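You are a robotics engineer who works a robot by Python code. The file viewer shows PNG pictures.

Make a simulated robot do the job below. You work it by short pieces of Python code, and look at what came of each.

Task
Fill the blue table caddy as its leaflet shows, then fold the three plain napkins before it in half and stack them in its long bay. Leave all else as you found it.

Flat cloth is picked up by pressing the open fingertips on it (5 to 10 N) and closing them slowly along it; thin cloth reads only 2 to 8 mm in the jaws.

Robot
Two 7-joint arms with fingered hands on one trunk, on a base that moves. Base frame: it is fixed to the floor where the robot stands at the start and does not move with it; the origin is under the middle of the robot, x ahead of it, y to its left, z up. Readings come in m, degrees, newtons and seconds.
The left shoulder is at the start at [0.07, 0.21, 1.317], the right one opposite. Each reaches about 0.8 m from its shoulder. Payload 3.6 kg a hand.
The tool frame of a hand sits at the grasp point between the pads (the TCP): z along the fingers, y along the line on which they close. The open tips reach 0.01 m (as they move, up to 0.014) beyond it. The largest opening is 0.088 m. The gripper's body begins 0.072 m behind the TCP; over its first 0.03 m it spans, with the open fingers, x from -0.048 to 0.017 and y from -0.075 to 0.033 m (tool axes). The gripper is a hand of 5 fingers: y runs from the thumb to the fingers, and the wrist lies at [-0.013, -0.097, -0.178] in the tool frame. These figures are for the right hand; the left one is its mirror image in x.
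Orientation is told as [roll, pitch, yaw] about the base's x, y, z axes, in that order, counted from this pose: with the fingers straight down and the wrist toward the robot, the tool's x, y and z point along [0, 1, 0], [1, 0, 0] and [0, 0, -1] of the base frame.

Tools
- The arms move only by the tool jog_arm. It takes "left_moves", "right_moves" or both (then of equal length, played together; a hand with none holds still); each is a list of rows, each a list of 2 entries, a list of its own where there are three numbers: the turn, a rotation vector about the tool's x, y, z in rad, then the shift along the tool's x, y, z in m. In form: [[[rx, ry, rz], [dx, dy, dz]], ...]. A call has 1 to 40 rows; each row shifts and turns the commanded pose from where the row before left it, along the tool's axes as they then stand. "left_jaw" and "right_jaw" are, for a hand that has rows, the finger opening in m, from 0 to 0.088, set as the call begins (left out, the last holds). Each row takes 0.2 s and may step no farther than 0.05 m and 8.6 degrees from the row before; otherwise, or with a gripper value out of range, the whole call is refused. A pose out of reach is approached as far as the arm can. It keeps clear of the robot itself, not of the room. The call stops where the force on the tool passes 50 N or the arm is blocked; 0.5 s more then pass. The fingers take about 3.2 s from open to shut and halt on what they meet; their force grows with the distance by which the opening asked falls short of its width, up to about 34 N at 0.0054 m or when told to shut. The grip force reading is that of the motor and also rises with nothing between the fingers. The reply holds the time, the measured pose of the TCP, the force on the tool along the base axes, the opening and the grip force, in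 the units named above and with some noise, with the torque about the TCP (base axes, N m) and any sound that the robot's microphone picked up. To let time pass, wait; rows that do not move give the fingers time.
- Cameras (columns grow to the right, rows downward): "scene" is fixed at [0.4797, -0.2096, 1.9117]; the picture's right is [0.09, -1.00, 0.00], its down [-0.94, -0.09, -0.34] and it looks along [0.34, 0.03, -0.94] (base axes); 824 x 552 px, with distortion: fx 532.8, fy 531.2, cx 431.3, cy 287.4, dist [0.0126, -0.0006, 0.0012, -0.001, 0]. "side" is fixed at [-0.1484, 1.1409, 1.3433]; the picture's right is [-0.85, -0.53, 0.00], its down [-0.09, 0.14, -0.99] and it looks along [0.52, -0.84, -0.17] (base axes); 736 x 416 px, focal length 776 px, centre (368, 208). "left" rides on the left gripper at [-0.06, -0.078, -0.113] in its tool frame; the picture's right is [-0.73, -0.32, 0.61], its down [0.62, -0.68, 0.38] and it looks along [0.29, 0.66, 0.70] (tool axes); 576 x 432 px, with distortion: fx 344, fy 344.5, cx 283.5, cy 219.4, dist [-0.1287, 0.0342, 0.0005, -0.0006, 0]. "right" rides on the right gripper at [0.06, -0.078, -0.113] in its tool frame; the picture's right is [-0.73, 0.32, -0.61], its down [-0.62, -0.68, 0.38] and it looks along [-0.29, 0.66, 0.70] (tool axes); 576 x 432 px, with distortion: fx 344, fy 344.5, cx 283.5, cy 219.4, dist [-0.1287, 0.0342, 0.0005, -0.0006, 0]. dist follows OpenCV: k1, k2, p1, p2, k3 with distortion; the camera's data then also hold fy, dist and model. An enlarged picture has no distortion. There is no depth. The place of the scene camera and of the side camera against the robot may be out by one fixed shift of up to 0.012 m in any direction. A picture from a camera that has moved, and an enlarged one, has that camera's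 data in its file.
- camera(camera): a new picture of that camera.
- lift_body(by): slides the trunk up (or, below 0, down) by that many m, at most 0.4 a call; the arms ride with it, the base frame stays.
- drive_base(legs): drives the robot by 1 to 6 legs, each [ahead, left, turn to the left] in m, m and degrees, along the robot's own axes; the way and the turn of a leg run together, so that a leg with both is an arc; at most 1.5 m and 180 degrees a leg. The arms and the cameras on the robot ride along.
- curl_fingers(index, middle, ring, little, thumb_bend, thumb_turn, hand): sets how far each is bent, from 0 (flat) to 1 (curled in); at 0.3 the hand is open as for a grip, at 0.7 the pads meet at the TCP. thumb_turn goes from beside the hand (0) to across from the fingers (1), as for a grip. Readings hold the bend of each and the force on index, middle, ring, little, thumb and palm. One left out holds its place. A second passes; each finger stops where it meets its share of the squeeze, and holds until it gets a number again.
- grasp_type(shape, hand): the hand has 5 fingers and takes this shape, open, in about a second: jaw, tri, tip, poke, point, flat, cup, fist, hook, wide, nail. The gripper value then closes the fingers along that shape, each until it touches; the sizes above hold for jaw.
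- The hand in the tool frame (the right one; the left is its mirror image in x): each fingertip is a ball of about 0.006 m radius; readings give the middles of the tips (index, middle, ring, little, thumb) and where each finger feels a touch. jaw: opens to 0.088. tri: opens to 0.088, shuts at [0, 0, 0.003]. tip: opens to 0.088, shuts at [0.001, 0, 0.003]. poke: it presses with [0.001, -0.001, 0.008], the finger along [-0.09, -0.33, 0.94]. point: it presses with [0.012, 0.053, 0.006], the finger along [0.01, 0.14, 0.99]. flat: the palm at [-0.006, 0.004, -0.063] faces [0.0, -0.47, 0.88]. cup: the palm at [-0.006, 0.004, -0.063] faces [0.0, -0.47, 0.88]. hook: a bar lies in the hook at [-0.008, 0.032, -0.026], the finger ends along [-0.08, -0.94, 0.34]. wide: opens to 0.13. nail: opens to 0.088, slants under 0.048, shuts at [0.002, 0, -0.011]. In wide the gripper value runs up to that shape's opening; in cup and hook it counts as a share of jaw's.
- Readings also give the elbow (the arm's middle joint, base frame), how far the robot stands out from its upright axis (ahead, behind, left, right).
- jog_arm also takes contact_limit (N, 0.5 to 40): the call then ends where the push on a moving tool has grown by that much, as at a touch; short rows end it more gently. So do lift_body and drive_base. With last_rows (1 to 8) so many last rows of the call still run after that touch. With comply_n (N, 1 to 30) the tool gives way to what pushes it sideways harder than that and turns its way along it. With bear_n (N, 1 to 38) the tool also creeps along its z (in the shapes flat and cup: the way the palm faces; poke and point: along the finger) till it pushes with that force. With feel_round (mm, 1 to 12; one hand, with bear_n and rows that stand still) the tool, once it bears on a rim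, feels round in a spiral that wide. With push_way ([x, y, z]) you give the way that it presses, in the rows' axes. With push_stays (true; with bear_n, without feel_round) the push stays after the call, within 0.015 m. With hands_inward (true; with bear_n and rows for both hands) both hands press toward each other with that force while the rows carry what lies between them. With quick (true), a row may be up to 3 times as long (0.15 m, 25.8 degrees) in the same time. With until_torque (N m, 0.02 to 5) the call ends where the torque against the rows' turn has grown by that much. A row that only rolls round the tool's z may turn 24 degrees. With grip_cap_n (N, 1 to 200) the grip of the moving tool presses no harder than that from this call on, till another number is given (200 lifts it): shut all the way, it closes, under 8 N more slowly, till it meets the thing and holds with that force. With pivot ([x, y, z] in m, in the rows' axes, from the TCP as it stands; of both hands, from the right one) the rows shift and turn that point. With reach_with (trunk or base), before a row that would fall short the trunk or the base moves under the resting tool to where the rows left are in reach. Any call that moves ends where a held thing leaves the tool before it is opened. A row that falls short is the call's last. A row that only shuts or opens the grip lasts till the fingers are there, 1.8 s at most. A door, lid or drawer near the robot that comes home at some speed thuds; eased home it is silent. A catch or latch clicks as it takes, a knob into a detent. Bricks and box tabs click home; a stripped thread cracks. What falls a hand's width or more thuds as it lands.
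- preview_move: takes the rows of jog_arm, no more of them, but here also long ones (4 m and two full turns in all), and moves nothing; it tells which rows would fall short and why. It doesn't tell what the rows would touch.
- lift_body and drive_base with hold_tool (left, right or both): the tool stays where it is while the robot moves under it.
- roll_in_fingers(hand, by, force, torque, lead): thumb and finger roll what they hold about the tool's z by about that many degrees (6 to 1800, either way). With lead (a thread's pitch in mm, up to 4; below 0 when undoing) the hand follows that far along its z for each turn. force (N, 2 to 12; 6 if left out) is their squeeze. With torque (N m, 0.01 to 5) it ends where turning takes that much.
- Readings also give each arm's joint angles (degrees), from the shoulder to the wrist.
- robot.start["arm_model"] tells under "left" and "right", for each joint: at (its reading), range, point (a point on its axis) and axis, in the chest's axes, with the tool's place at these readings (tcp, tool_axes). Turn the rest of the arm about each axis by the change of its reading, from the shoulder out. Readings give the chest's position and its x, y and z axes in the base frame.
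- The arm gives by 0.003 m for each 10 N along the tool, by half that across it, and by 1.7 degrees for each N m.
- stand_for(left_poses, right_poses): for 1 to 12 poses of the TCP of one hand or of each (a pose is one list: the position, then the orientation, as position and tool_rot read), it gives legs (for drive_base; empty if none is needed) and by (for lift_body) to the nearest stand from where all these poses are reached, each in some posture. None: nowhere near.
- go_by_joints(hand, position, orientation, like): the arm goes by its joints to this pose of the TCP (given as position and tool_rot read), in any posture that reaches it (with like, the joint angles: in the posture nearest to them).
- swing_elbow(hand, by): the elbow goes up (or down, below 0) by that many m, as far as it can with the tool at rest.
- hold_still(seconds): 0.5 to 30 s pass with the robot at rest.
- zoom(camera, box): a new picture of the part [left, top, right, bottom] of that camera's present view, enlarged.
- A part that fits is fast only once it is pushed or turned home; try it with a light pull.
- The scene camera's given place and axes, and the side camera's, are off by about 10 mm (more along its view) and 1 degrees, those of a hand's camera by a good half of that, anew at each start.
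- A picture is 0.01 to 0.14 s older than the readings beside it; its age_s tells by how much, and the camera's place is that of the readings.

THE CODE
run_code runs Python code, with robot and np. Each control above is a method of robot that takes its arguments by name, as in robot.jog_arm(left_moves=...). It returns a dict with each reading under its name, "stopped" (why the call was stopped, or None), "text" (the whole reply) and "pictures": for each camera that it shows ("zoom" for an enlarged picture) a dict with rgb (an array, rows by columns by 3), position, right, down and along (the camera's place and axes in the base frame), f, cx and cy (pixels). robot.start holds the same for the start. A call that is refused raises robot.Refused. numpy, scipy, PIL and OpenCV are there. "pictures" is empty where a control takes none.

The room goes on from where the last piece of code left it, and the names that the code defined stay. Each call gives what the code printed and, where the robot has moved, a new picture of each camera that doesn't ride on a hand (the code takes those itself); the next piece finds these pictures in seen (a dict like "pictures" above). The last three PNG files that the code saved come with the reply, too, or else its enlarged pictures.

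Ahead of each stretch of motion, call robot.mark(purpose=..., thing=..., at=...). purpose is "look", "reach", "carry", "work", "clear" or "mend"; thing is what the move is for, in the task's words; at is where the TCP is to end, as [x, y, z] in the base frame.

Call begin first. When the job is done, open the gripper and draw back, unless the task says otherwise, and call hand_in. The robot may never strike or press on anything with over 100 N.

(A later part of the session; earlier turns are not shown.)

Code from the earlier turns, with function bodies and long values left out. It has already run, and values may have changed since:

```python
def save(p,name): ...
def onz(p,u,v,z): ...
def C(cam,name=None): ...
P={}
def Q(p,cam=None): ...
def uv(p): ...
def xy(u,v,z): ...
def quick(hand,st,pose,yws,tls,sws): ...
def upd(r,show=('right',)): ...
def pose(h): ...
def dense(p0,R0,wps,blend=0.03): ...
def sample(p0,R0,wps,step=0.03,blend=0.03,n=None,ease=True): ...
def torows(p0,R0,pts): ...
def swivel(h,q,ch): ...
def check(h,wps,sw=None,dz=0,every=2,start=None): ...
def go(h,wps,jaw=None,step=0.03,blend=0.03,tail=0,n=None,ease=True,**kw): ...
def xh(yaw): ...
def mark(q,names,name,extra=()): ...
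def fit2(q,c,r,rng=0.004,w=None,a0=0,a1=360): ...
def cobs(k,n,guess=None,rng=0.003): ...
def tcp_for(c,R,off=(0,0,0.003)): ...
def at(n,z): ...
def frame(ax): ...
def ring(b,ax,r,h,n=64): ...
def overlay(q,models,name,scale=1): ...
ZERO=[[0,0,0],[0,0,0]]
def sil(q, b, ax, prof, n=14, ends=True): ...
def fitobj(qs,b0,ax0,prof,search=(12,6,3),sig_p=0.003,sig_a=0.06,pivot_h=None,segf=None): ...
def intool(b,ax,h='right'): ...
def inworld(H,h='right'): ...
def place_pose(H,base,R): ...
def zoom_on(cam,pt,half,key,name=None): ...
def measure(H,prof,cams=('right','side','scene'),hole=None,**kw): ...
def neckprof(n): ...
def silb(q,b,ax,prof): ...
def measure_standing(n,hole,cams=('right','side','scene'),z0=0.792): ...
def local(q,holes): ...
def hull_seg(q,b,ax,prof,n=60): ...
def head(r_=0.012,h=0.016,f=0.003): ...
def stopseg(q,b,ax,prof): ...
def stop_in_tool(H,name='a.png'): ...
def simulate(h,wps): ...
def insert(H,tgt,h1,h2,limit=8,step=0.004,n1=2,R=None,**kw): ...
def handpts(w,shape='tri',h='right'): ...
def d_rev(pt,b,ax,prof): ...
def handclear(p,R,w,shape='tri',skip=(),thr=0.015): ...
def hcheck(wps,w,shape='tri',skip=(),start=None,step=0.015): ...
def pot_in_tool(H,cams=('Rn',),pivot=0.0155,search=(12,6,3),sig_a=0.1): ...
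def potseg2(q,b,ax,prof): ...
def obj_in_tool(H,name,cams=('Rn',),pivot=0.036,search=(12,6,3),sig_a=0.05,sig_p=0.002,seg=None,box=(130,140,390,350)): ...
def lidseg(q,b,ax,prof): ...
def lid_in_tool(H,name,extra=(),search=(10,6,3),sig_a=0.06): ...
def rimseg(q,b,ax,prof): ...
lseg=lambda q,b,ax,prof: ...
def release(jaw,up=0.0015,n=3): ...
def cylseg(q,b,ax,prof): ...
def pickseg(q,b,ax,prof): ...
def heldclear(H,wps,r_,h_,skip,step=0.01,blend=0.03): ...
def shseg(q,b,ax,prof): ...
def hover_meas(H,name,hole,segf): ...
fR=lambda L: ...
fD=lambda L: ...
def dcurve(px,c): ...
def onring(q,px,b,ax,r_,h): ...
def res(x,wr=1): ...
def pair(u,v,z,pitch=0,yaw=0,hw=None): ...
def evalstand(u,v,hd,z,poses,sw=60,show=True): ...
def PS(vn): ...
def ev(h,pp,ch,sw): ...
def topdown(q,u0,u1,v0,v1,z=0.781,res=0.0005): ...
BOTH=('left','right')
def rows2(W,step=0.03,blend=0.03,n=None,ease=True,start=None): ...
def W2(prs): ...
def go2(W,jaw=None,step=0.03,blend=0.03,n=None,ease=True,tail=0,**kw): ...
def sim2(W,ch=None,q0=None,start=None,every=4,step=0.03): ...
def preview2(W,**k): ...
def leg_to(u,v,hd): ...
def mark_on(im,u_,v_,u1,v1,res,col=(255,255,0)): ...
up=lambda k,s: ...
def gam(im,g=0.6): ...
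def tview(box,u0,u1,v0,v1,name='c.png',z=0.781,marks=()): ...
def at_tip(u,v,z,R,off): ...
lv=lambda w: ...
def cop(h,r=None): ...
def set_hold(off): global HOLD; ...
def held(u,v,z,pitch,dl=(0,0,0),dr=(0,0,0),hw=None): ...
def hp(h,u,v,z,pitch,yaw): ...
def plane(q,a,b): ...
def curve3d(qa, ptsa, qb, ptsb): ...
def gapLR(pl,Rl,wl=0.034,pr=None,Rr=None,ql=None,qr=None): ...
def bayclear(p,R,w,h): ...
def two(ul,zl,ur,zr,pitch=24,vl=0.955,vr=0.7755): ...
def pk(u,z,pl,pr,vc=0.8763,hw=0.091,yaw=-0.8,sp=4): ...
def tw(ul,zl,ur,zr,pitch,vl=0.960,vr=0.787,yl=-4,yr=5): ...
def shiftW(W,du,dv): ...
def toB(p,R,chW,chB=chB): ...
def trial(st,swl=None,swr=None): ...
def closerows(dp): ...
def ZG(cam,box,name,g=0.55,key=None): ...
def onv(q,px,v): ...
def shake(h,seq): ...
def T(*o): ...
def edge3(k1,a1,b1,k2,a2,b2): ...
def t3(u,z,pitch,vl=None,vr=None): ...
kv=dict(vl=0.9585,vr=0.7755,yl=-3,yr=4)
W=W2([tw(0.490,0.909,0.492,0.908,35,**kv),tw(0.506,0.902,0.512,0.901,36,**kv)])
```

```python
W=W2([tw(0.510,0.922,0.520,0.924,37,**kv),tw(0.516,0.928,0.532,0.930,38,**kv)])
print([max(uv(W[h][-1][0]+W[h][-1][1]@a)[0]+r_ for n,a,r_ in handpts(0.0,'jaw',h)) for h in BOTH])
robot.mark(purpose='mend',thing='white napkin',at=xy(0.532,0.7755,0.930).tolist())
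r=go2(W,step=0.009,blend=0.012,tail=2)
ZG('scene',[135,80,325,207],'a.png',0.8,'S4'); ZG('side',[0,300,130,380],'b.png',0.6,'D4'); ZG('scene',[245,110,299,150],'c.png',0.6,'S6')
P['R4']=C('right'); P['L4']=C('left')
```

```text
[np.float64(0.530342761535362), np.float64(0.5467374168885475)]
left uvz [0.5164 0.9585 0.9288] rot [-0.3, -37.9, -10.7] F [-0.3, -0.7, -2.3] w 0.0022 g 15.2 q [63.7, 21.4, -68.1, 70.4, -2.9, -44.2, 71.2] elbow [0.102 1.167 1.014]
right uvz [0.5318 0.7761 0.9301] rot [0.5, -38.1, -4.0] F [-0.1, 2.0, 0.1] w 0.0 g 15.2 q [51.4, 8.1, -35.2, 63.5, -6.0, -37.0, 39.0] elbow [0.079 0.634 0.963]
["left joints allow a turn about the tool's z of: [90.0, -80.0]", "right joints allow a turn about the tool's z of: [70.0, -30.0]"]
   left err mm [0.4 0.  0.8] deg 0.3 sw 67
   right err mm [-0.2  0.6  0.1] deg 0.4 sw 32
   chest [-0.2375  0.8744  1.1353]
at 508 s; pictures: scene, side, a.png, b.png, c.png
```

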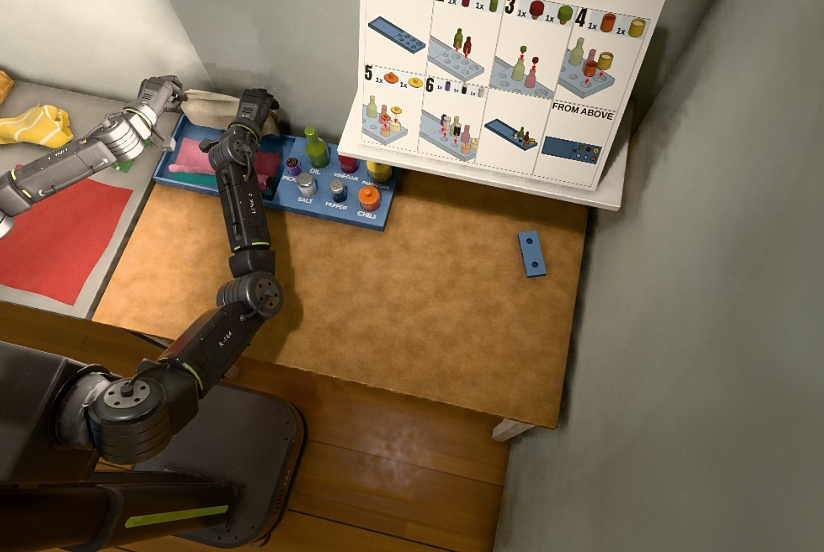

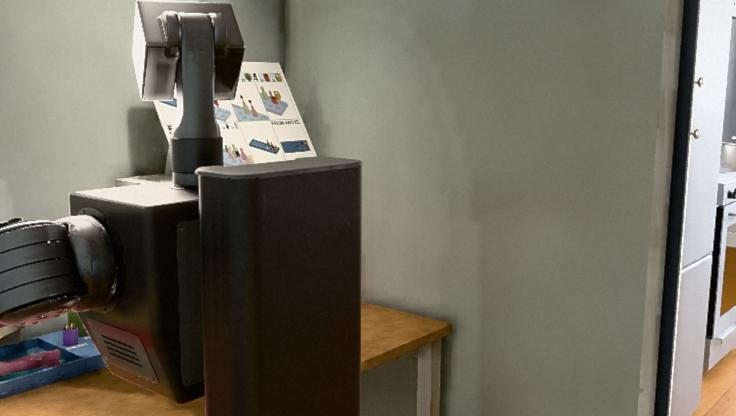

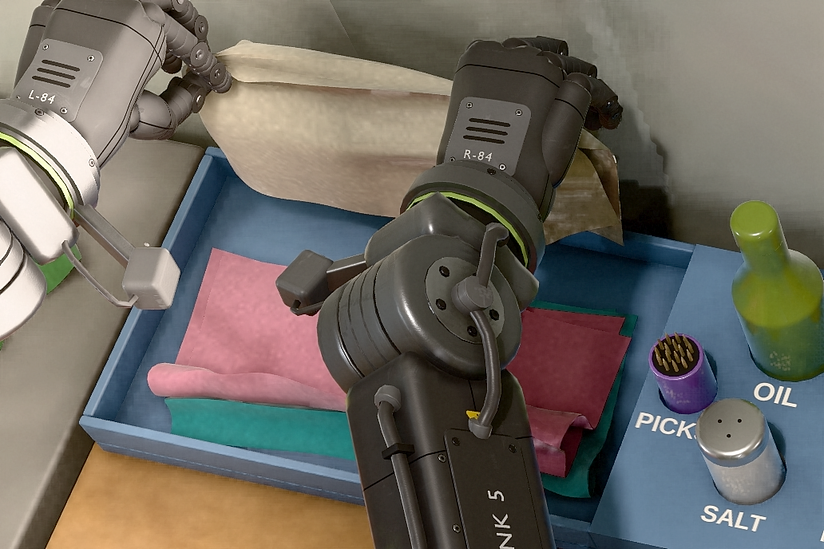

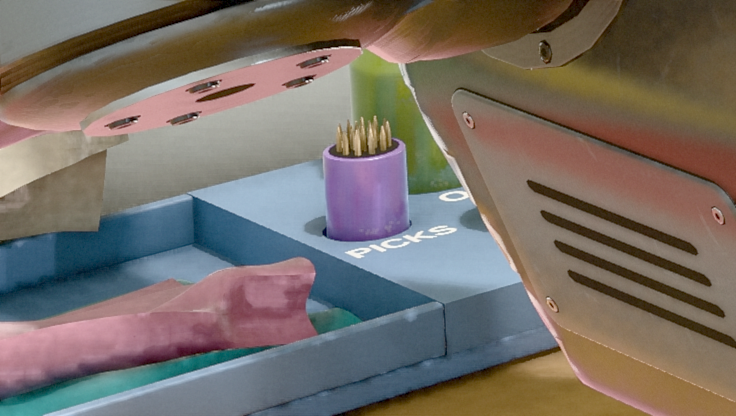

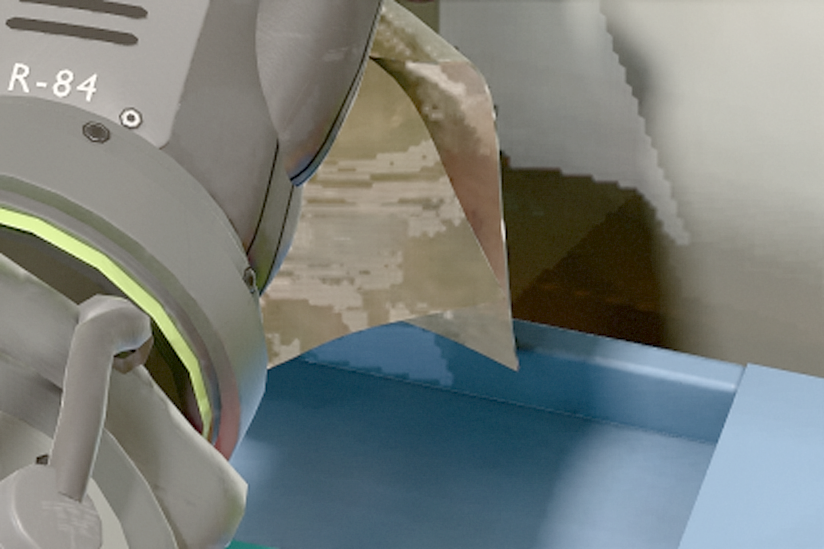

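```python
print('farR');T(('S6',518,371),('D4',98,231)); print('nearR');T(('S6',508,300),('D4',106,149))
robot.mark(purpose='carry',thing='white napkin',at=xy(0.390,0.7755,0.824).tolist())
W=W2([tw(0.516,0.912,0.531,0.911,38,**kv),tw(0.507,0.904,0.516,0.906,37,**kv),tw(0.496,0.896,0.500,0.896,36,**kv)])
r=go2(W,step=0.007,blend=0.008)
ZG('scene',[135,90,325,217],'a.png',0.8,'S4'); ZG('side',[0,310,130,390],'b.png',0.6,'D4'); ZG('scene',[245,120,299,160],'c.png',0.6,'S6')
P['R4']=C('right'); P['L4']=C('left')
```

```text
farR
[0.5372 0.7698 0.8087] [0.0002 0.0002]
nearR
[0.5342 0.7637 0.8395] [0.0025 0.0025]
left uvz [0.496  0.9587 0.8954] rot [-0.1, -36.2, -10.7] F [0.6, -0.5, -1.3] w 0.0022 g 14.4 q [59.5, 22.6, -67.8, 73.8, -5.4, -45.8, 72.5] elbow [0.09  1.174 0.996]
right uvz [0.5002 0.7747 0.8962] rot [-0.4, -36.5, -3.6] F [0.1, 2.1, 0.9] w 0.0 g 15.0 q [44.3, 10.0, -34.9, 71.7, -8.5, -39.8, 39.8] elbow [0.055 0.623 0.934]
["left joints allow a turn about the tool's z of: [100.0, -90.0]", "right joints allow a turn about the tool's z of: [90.0, -40.0]"]
   left err mm [ 0.   0.2 -0.6] deg 0.2 sw 66
   right err mm [ 0.2 -0.8  0.2] deg 0.6 sw 32
   chest [-0.2378  0.8742  1.1353]
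at 511 s; pictures: scene, side, a.png, b.png, c.png
```

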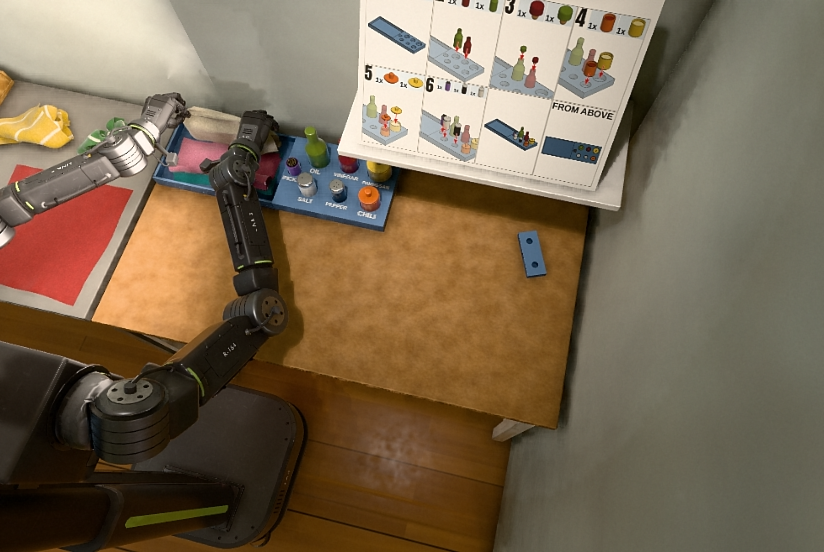

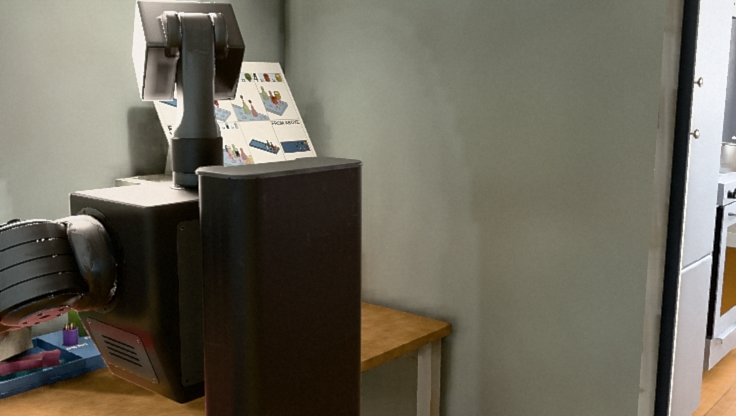

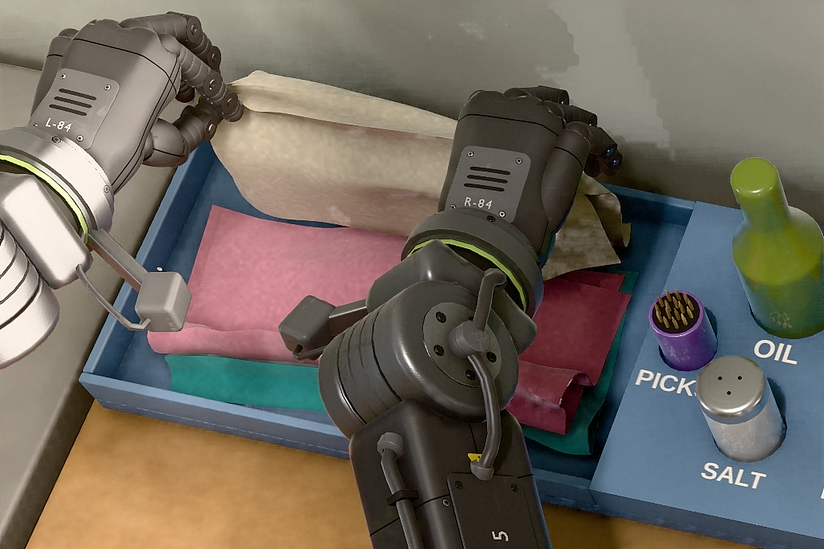

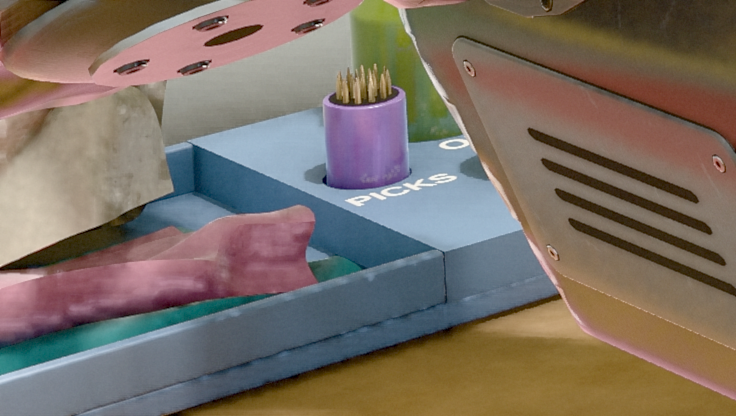

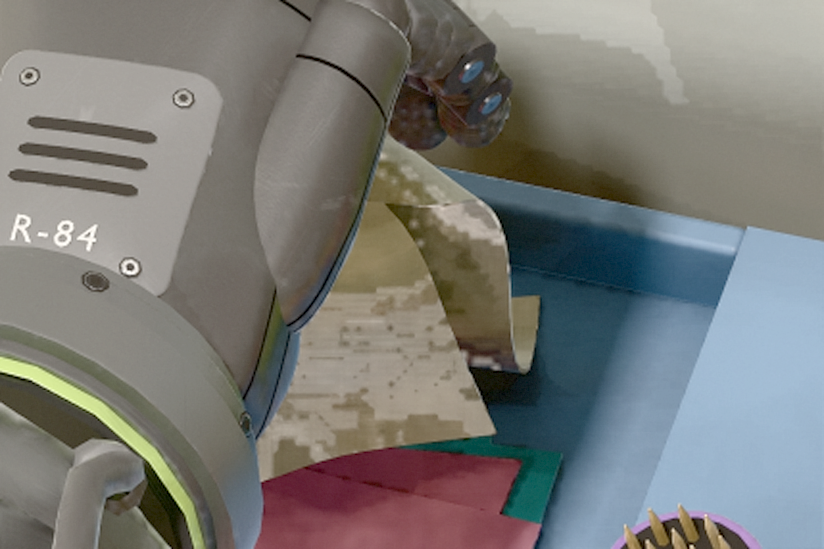

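```python
curve3d(Q('D4'),[(2,266),(50,246),(100,224),(140,205),(173,191)],Q('S4'),[(280,219),(340,229),(406,238),(470,262),(545,281),(580,269),(620,262)])
print('farR',uv(onz(Q('S6'),540,296,0.794)).round(3))
for px in [(250,207),(280,219),(340,229),(406,238)]: print(px,[uv(onz(Q('S4'),*px,z)).round(3).tolist() for z in (0.80,0.81)])
save(P['L4'],'a.png'); save(P['R4'],'b.png'); ZG('scene',[175,105,235,150],'c.png',0.8,'S8')
```

```text
(2, 266) [0.4819 0.8338 0.8049] 0.0001 [487. 266.]
(50, 246) [0.4792 0.8169 0.8085] 0.0 [512. 273.]
(100, 224) [0.4758 0.7994 0.8131] 0.0 [537. 279.]
(140, 205) [0.4895 0.777  0.8112] 0.0 [584. 268.]
(173, 191) [0.4988 0.7593 0.8099] 0.0 [620. 262.]
farR [0.535 0.769 0.794]
(250, 207) [[0.492, 0.983, 0.8], [0.486, 0.976, 0.81]]
(280, 219) [[0.488, 0.963, 0.8], [0.482, 0.956, 0.81]]
(340, 229) [[0.489, 0.927, 0.8], [0.484, 0.921, 0.81]]
(406, 238) [[0.492, 0.888, 0.8], [0.486, 0.882, 0.81]]
at 511 s; pictures: a.png, b.png, c.png
```

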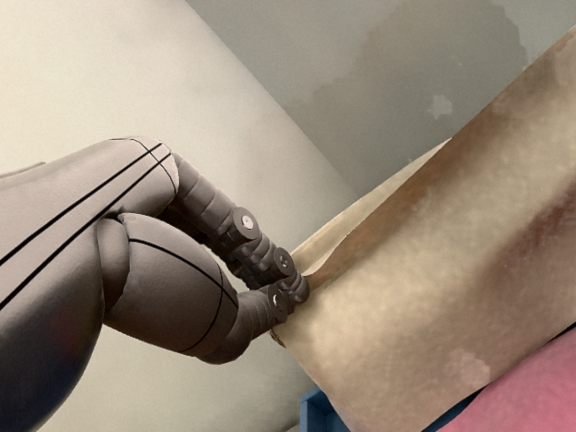

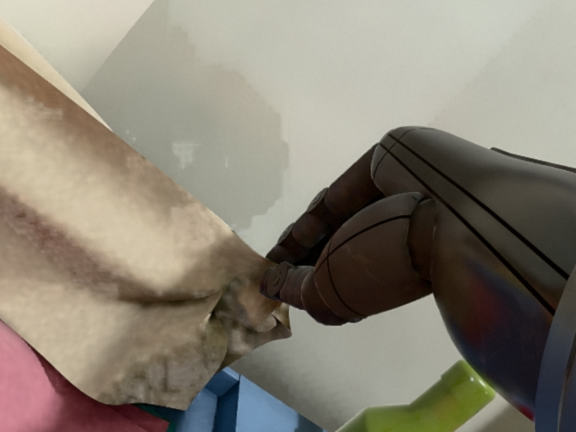

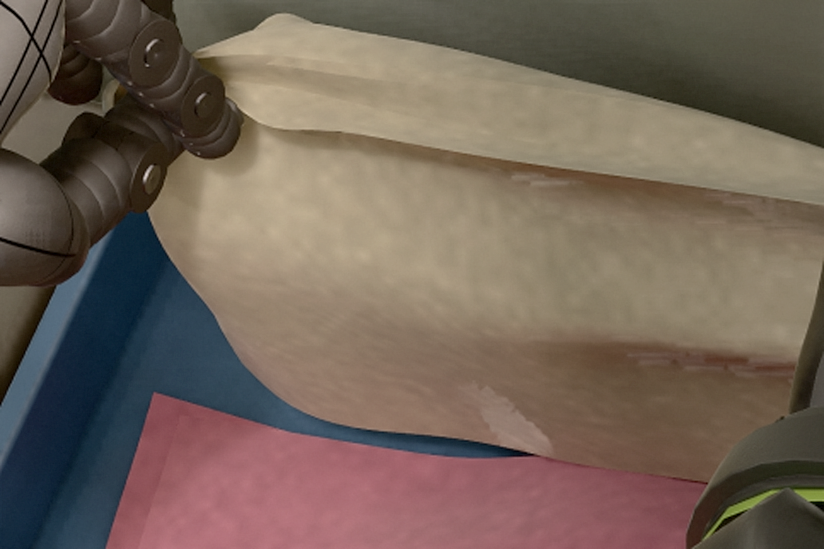

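```python
W=W2([tw(0.488,0.891,0.493,0.887,36,**kv),tw(0.467,0.887,0.471,0.882,36,**kv),tw(0.444,0.879,0.447,0.875,36,**kv)])
r=go2(W,step=0.008,blend=0.008)
ZG('scene',[135,90,325,217],'a.png',0.8,'S4'); ZG('side',[0,310,130,390],'b.png',0.6,'D4'); ZG('scene',[245,125,299,165],'c.png',0.6,'S6')
P['R4']=C('right'); P['L4']=C('left')
```

```text
left uvz [0.4441 0.9583 0.8794] rot [-0.2, -36.2, -10.7] F [0.7, -0.8, -1.7] w 0.0022 g 15.5 q [54.1, 28.3, -68.7, 88.0, -9.4, -53.3, 75.9] elbow [0.068 1.202 0.978]
right uvz [0.4463 0.7752 0.8746] rot [0.1, -35.4, -3.3] F [0.1, 1.6, 0.2] w 0.0 g 15.0 q [35.2, 14.4, -35.6, 86.2, -10.0, -45.4, 41.7] elbow [0.018 0.601 0.902]
["left joints allow a turn about the tool's z of: [170.0, -70.0]", "right joints allow a turn about the tool's z of: [60.0, -50.0]"]
   left err mm [ 0.1 -0.2  0.4] deg 0.3 sw 66
   right err mm [-0.7 -0.3 -0.4] deg 0.8 sw 32
   chest [-0.2381  0.8743  1.1346]
at 514 s; pictures: scene, side, a.png, b.png, c.png
```

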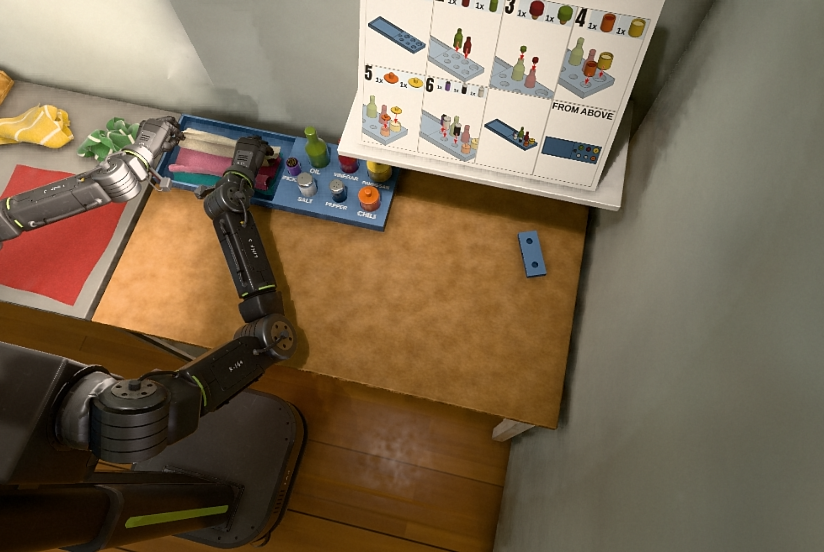

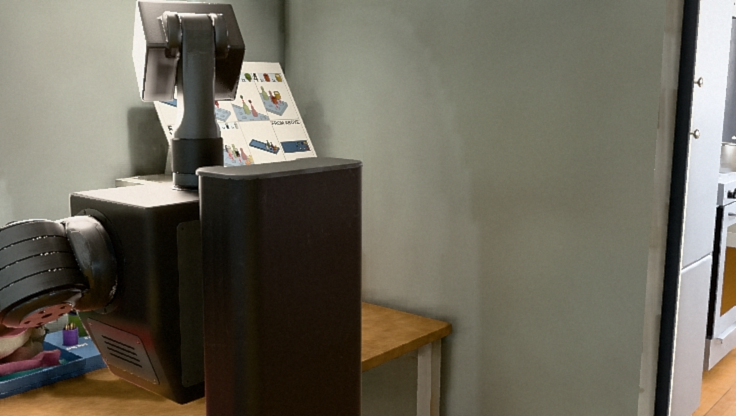

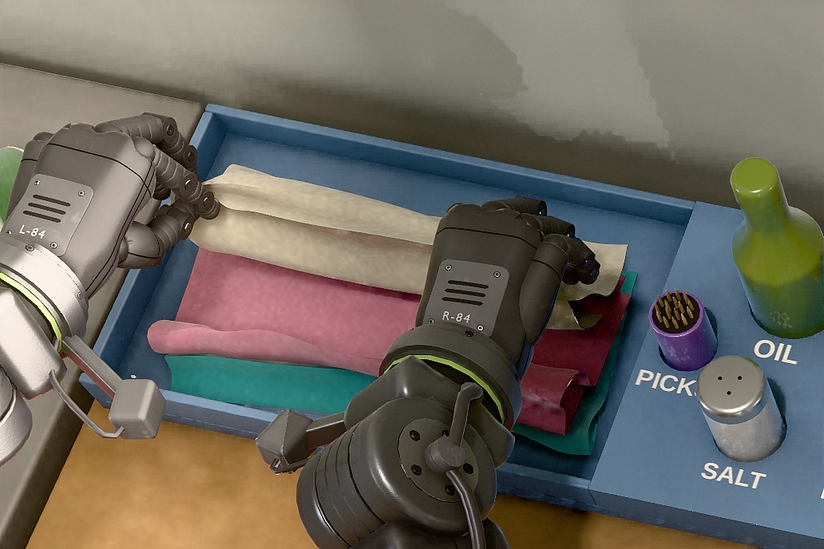

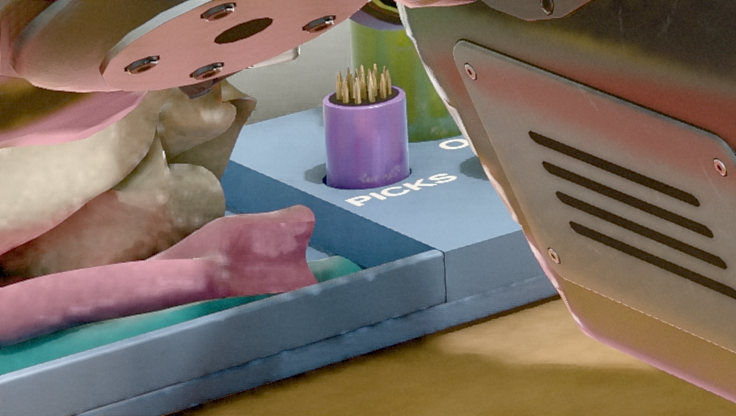

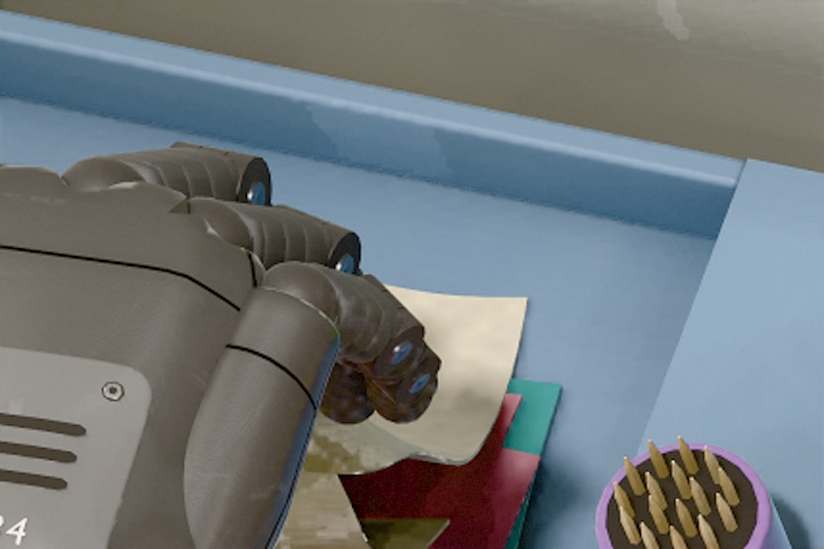

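```python
print('farR',uv(onz(Q('S4'),627,245,0.797)).round(3),'nearR',uv(onz(Q('S4'),603,315,0.803)).round(3))
ZG('left',[180,220,460,430],'a.png',0.7,'L5'); ZG('right',[100,220,380,430],'b.png',0.6,'R5'); ZG('scene',[235,135,295,190],'c.png',0.5,'S6')
```

```text
farR [0.518 0.765 0.797] nearR [0.467 0.761 0.803]
at 514 s; pictures: a.png, b.png, c.png
```

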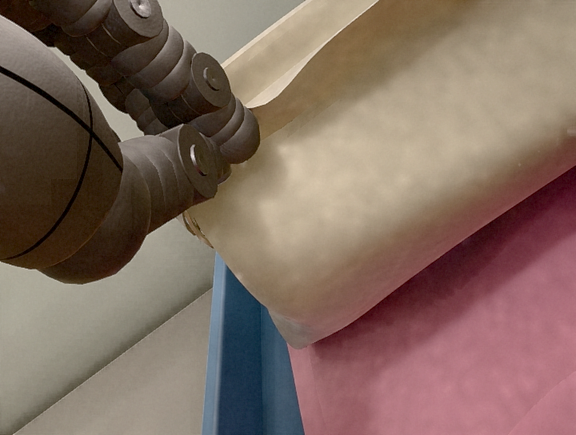

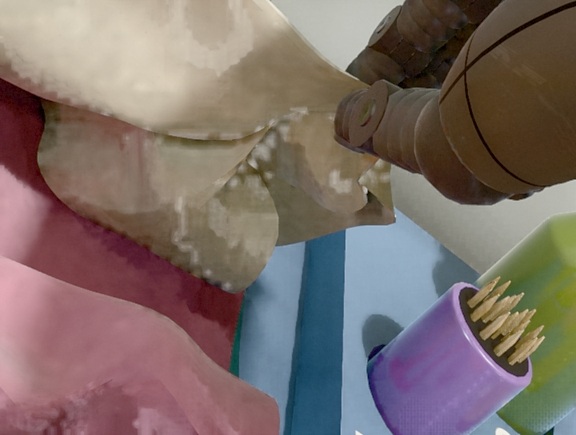

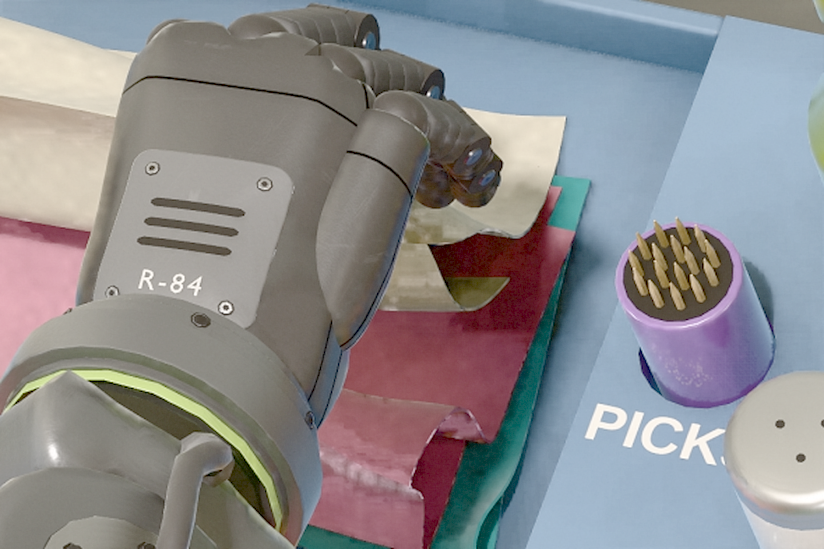

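```python
W=W2([tw(0.428,0.858,0.432,0.853,35,**kv),tw(0.408,0.838,0.410,0.837,32,**kv),tw(0.387,0.825,0.385,0.826,27,**kv)])
print([bayclear(*W[h][-1],w,h) for h in BOTH for w in (0.0,0.025)])
sim2(W,step=0.01,every=20)
ok=min(bayclear(*W[h][-1],0.025,h)[0] for h in BOTH)>0.003
if ok:
    r=go2(W,step=0.008,blend=0.012)
    tview([150,100,320,214],0.33,0.57,0.69,1.05,'a.png',z=0.80); ZG('left',[170,210,410,390],'b.png',0.7,'L5'); ZG('right',[170,210,410,390],'c.png',0.6,'R5')
```

```text
[(0.0137, 'thumb', 'near'), (0.0027, 'thumb', 'near'), (0.0132, 'thumb', 'near'), (0.0022, 'thumb', 'near')]
 0 | l [0.44, 0.96, 0.88] e0.000 [54, 28, -69, 87, -10, -53, 76] sw66 wall0.19 sh0.41 | r [0.44, 0.78, 0.87] e0.000 [35, 14, -36, 86, -10, -45, 42] sw32 wall0.18 sh0.23 gap0.032
10 | l [0.39, 0.96, 0.82] e0.000 [49, 31, -71, 95, -4, -59, 75] sw67 wall0.23 sh0.43 | r [0.38, 0.78, 0.83] e0.000 [27, 17, -37, 95, -8, -54, 41] sw33 wall0.23 sh0.26 gap0.029
at 514 s; pictures: none, as the robot has not moved
```

```python
W=W2([tw(0.428,0.858,0.432,0.853,35,**kv),tw(0.409,0.838,0.411,0.837,32,**kv),tw(0.389,0.826,0.387,0.828,27,**kv)])
print([bayclear(*W[h][-1],w,h) for h in BOTH for w in (0.0,0.025)])
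r=go2(W,step=0.008,blend=0.012)
tview([150,100,320,214],0.33,0.57,0.69,1.05,'a.png',z=0.80); ZG('left',[170,210,410,390],'b.png',0.7,'L5'); ZG('right',[170,210,410,390],'c.png',0.6,'R5')
```

```text
[(0.0157, 'thumb', 'near'), (0.0048, 'thumb', 'near'), (0.0161, 'thumb', 'near'), (0.0049, 'thumb', 'near')]
left uvz [0.3884 0.9588 0.8264] rot [0.5, -26.9, -11.0] F [0.5, 0.5, -1.4] w 0.0022 g 15.0 q [49.7, 31.2, -70.9, 95.2, -4.0, -59.5, 74.2] elbow [0.05  1.217 0.964]
right uvz [0.3874 0.7756 0.8281] rot [-0.1, -27.3, -3.8] F [0.3, 1.0, 0.3] w 0.0 g 15.3 q [27.8, 17.2, -37.0, 95.3, -8.2, -54.1, 41.7] elbow [-0.016  0.587  0.882]
["left joints allow a turn about the tool's z of: [60.0, -30.0]", "right joints allow a turn about the tool's z of: [60.0, -210.0]"]
   left err mm [-0.6  0.3  0.4] deg 0.5 sw 67
   right err mm [0.4 0.1 0.1] deg 0.3 sw 33
   chest [-0.2385  0.8743  1.1352]
at 517 s; pictures: scene, side, a.png, b.png, c.png
```

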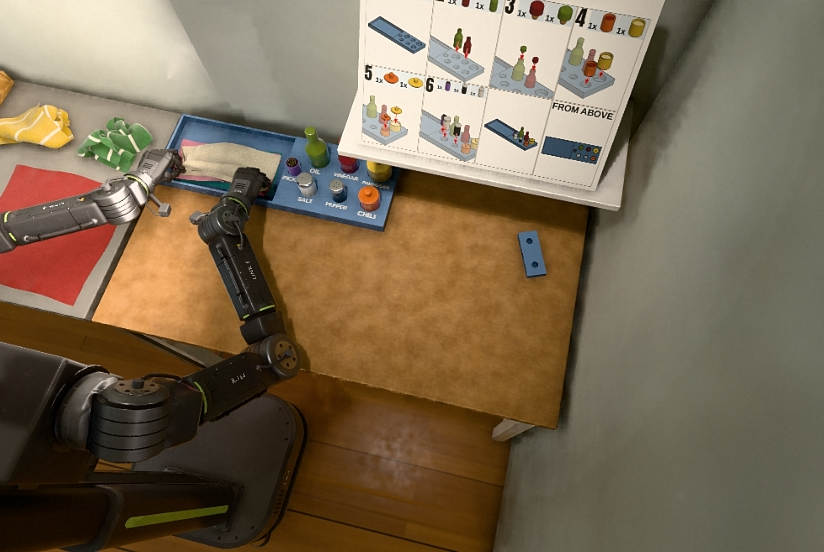

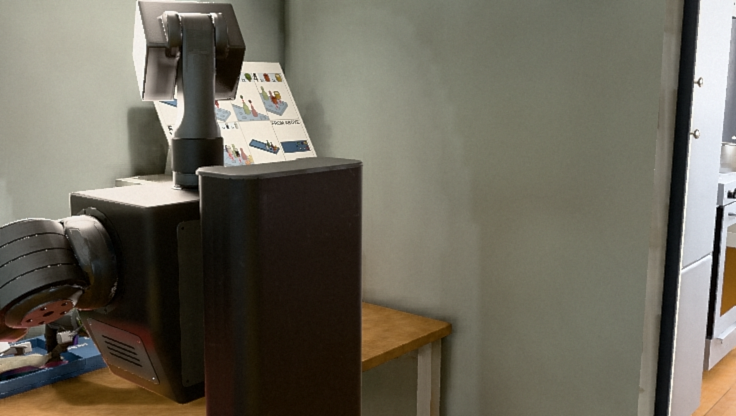

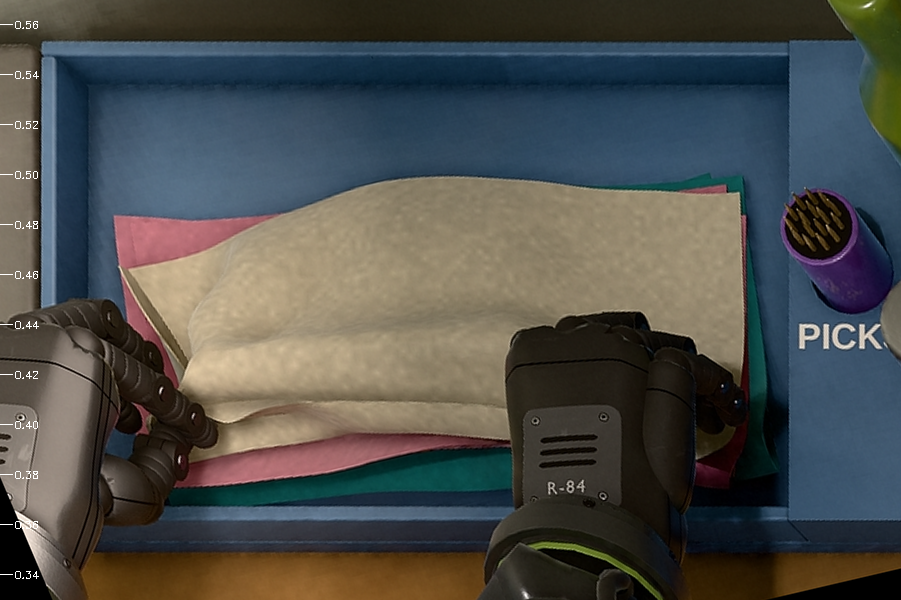

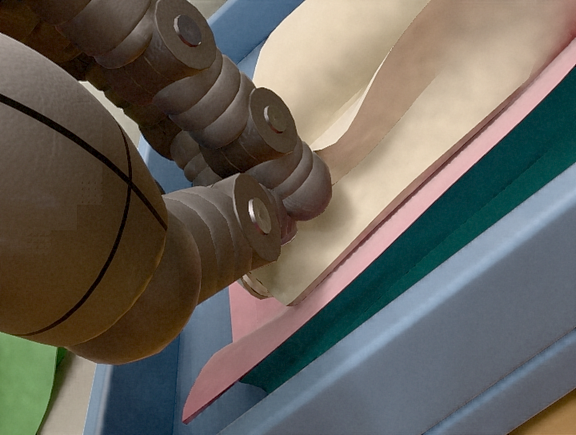

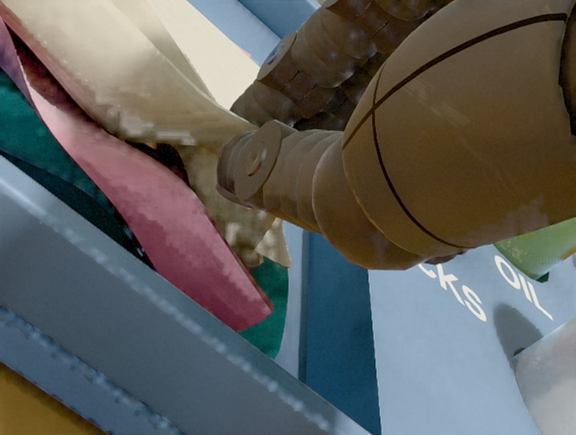

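```python
ZG('scene',[168,130,222,176],'a.png',0.9,'S5'); ZG('scene',[240,145,294,195],'b.png',0.6,'S6'); ZG('side',[0,325,100,390],'c.png',0.6,'D5')
```

```text
at 517 s; pictures: a.png, b.png, c.png
```

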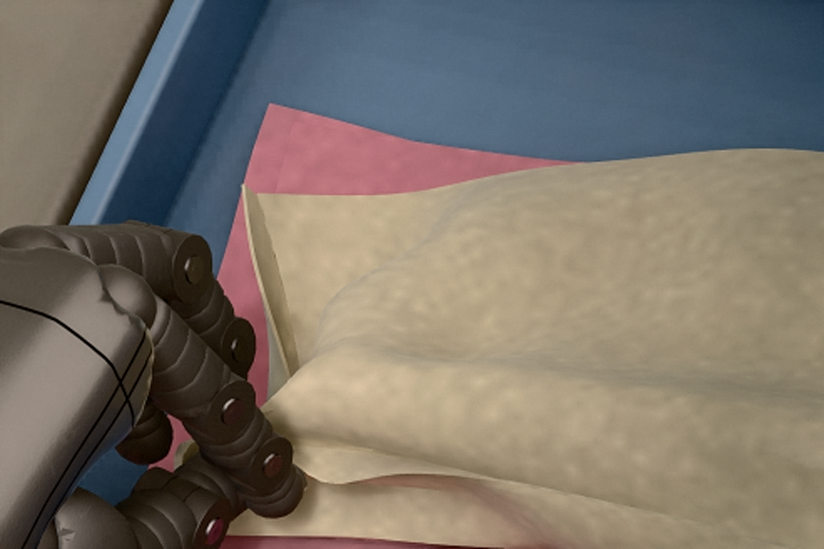

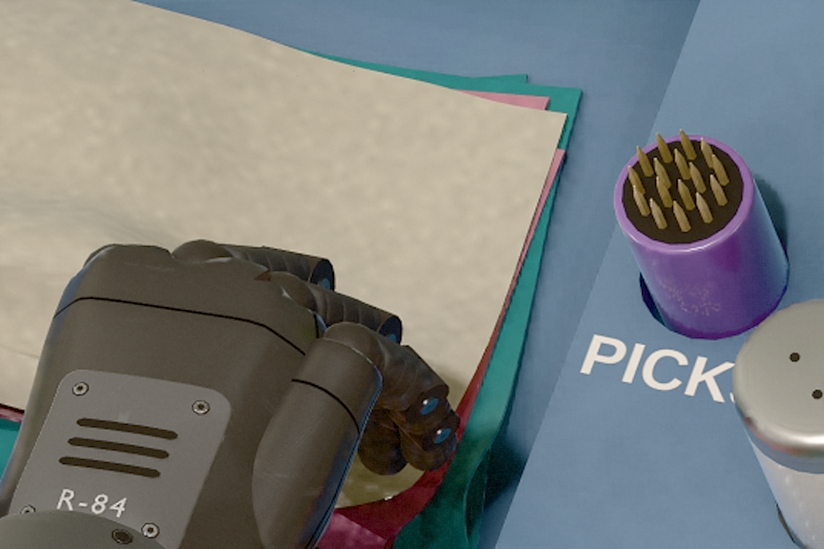

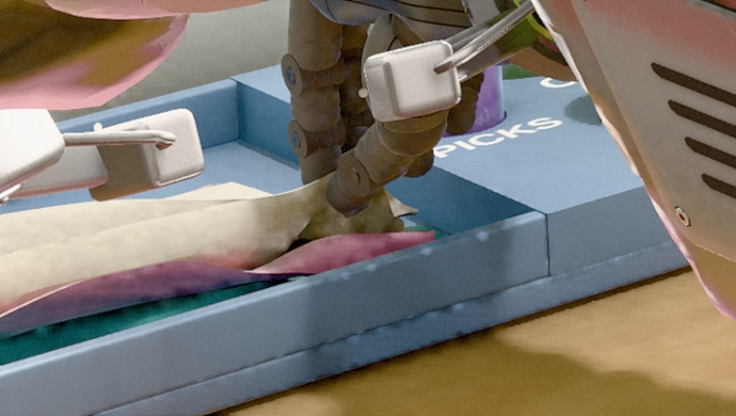

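```python
robot.mark(purpose='clear',thing='white napkin',at=xy(0.37,0.776,0.87).tolist())
r=upd(robot.jog_arm(left_moves=[ZERO],right_moves=[ZERO],left_jaw=0.025,right_jaw=0.025),BOTH)
tview([150,100,320,214],0.33,0.57,0.69,1.05,'a.png',z=0.80); ZG('left',[170,190,410,370],'b.png',0.7,'L5'); ZG('right',[170,190,410,370],'c.png',0.6,'R5')
```

```text
left uvz [0.3884 0.9588 0.8262] rot [0.5, -26.9, -11.0] F [0.6, 0.6, -1.5] w 0.0227 g 0.1 q [49.7, 31.2, -70.9, 95.2, -3.9, -59.5, 74.1] elbow [0.05  1.217 0.964]
right uvz [0.3874 0.7754 0.8282] rot [-0.2, -27.3, -3.8] F [0.3, 0.8, 0.4] w 0.024 g 0.1 q [27.8, 17.3, -37.0, 95.3, -8.1, -54.1, 41.7] elbow [-0.016  0.586  0.882]
["left joints allow a turn about the tool's z of: [60.0, -30.0]", "right joints allow a turn about the tool's z of: [60.0, -210.0]"]
at 518 s; pictures: scene, side, a.png, b.png, c.png
```

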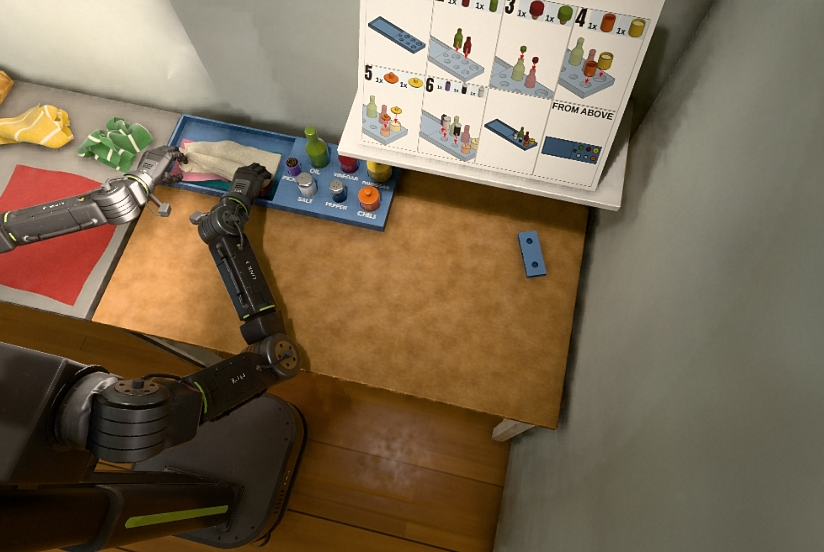

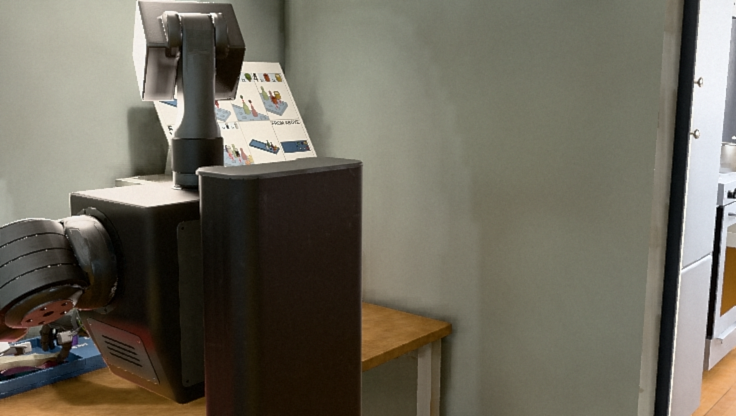

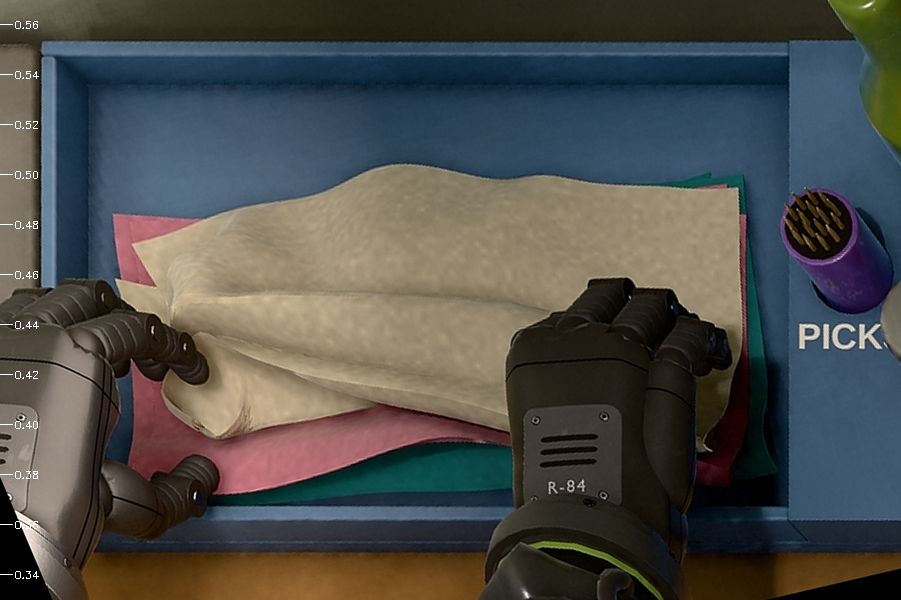

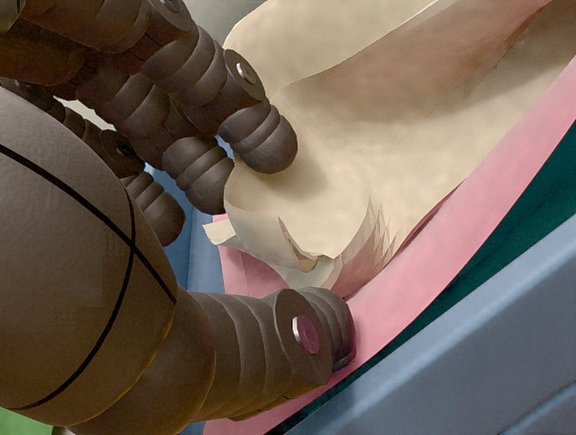

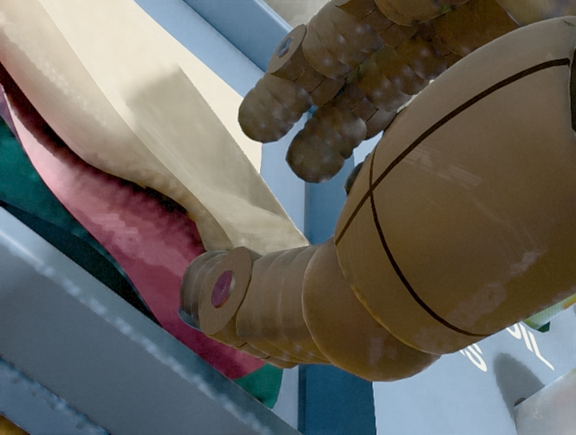

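```python
W=W2([tw(0.384,0.842,0.385,0.844,27,**kv),tw(0.372,0.868,0.374,0.868,27,**kv)])
r=go2(W,step=0.010,blend=0.012)
tview([150,100,320,214],0.33,0.57,0.69,1.05,'a.png',z=0.80); ZG('left',[200,220,480,430],'b.png',0.7,'L5'); ZG('right',[100,220,380,430],'c.png',0.6,'R5')
```

```text
left uvz [0.3722 0.959  0.8679] rot [0.0, -27.0, -10.3] F [0.2, 0.3, -1.8] w 0.023 g 0.0 q [51.2, 33.6, -68.6, 103.7, -0.1, -66.3, 71.5] elbow [0.05  1.228 0.974]
right uvz [0.3741 0.7758 0.8677] rot [0.4, -27.1, -4.0] F [0.0, 1.3, -0.2] w 0.0238 g 0.1 q [28.7, 18.4, -35.9, 102.9, -4.9, -61.5, 39.5] elbow [-0.012  0.581  0.887]
["left joints allow a turn about the tool's z of: [60.0, -20.0]", "right joints allow a turn about the tool's z of: [50.0, -220.0]"]
   left err mm [ 0.2  0.5 -0.1] deg 0.4 sw 66
   right err mm [ 0.1  0.3 -0.3] deg 0.4 sw 33
   chest [-0.2385  0.8743  1.1351]
at 520 s; pictures: scene, side, a.png, b.png, c.png
```

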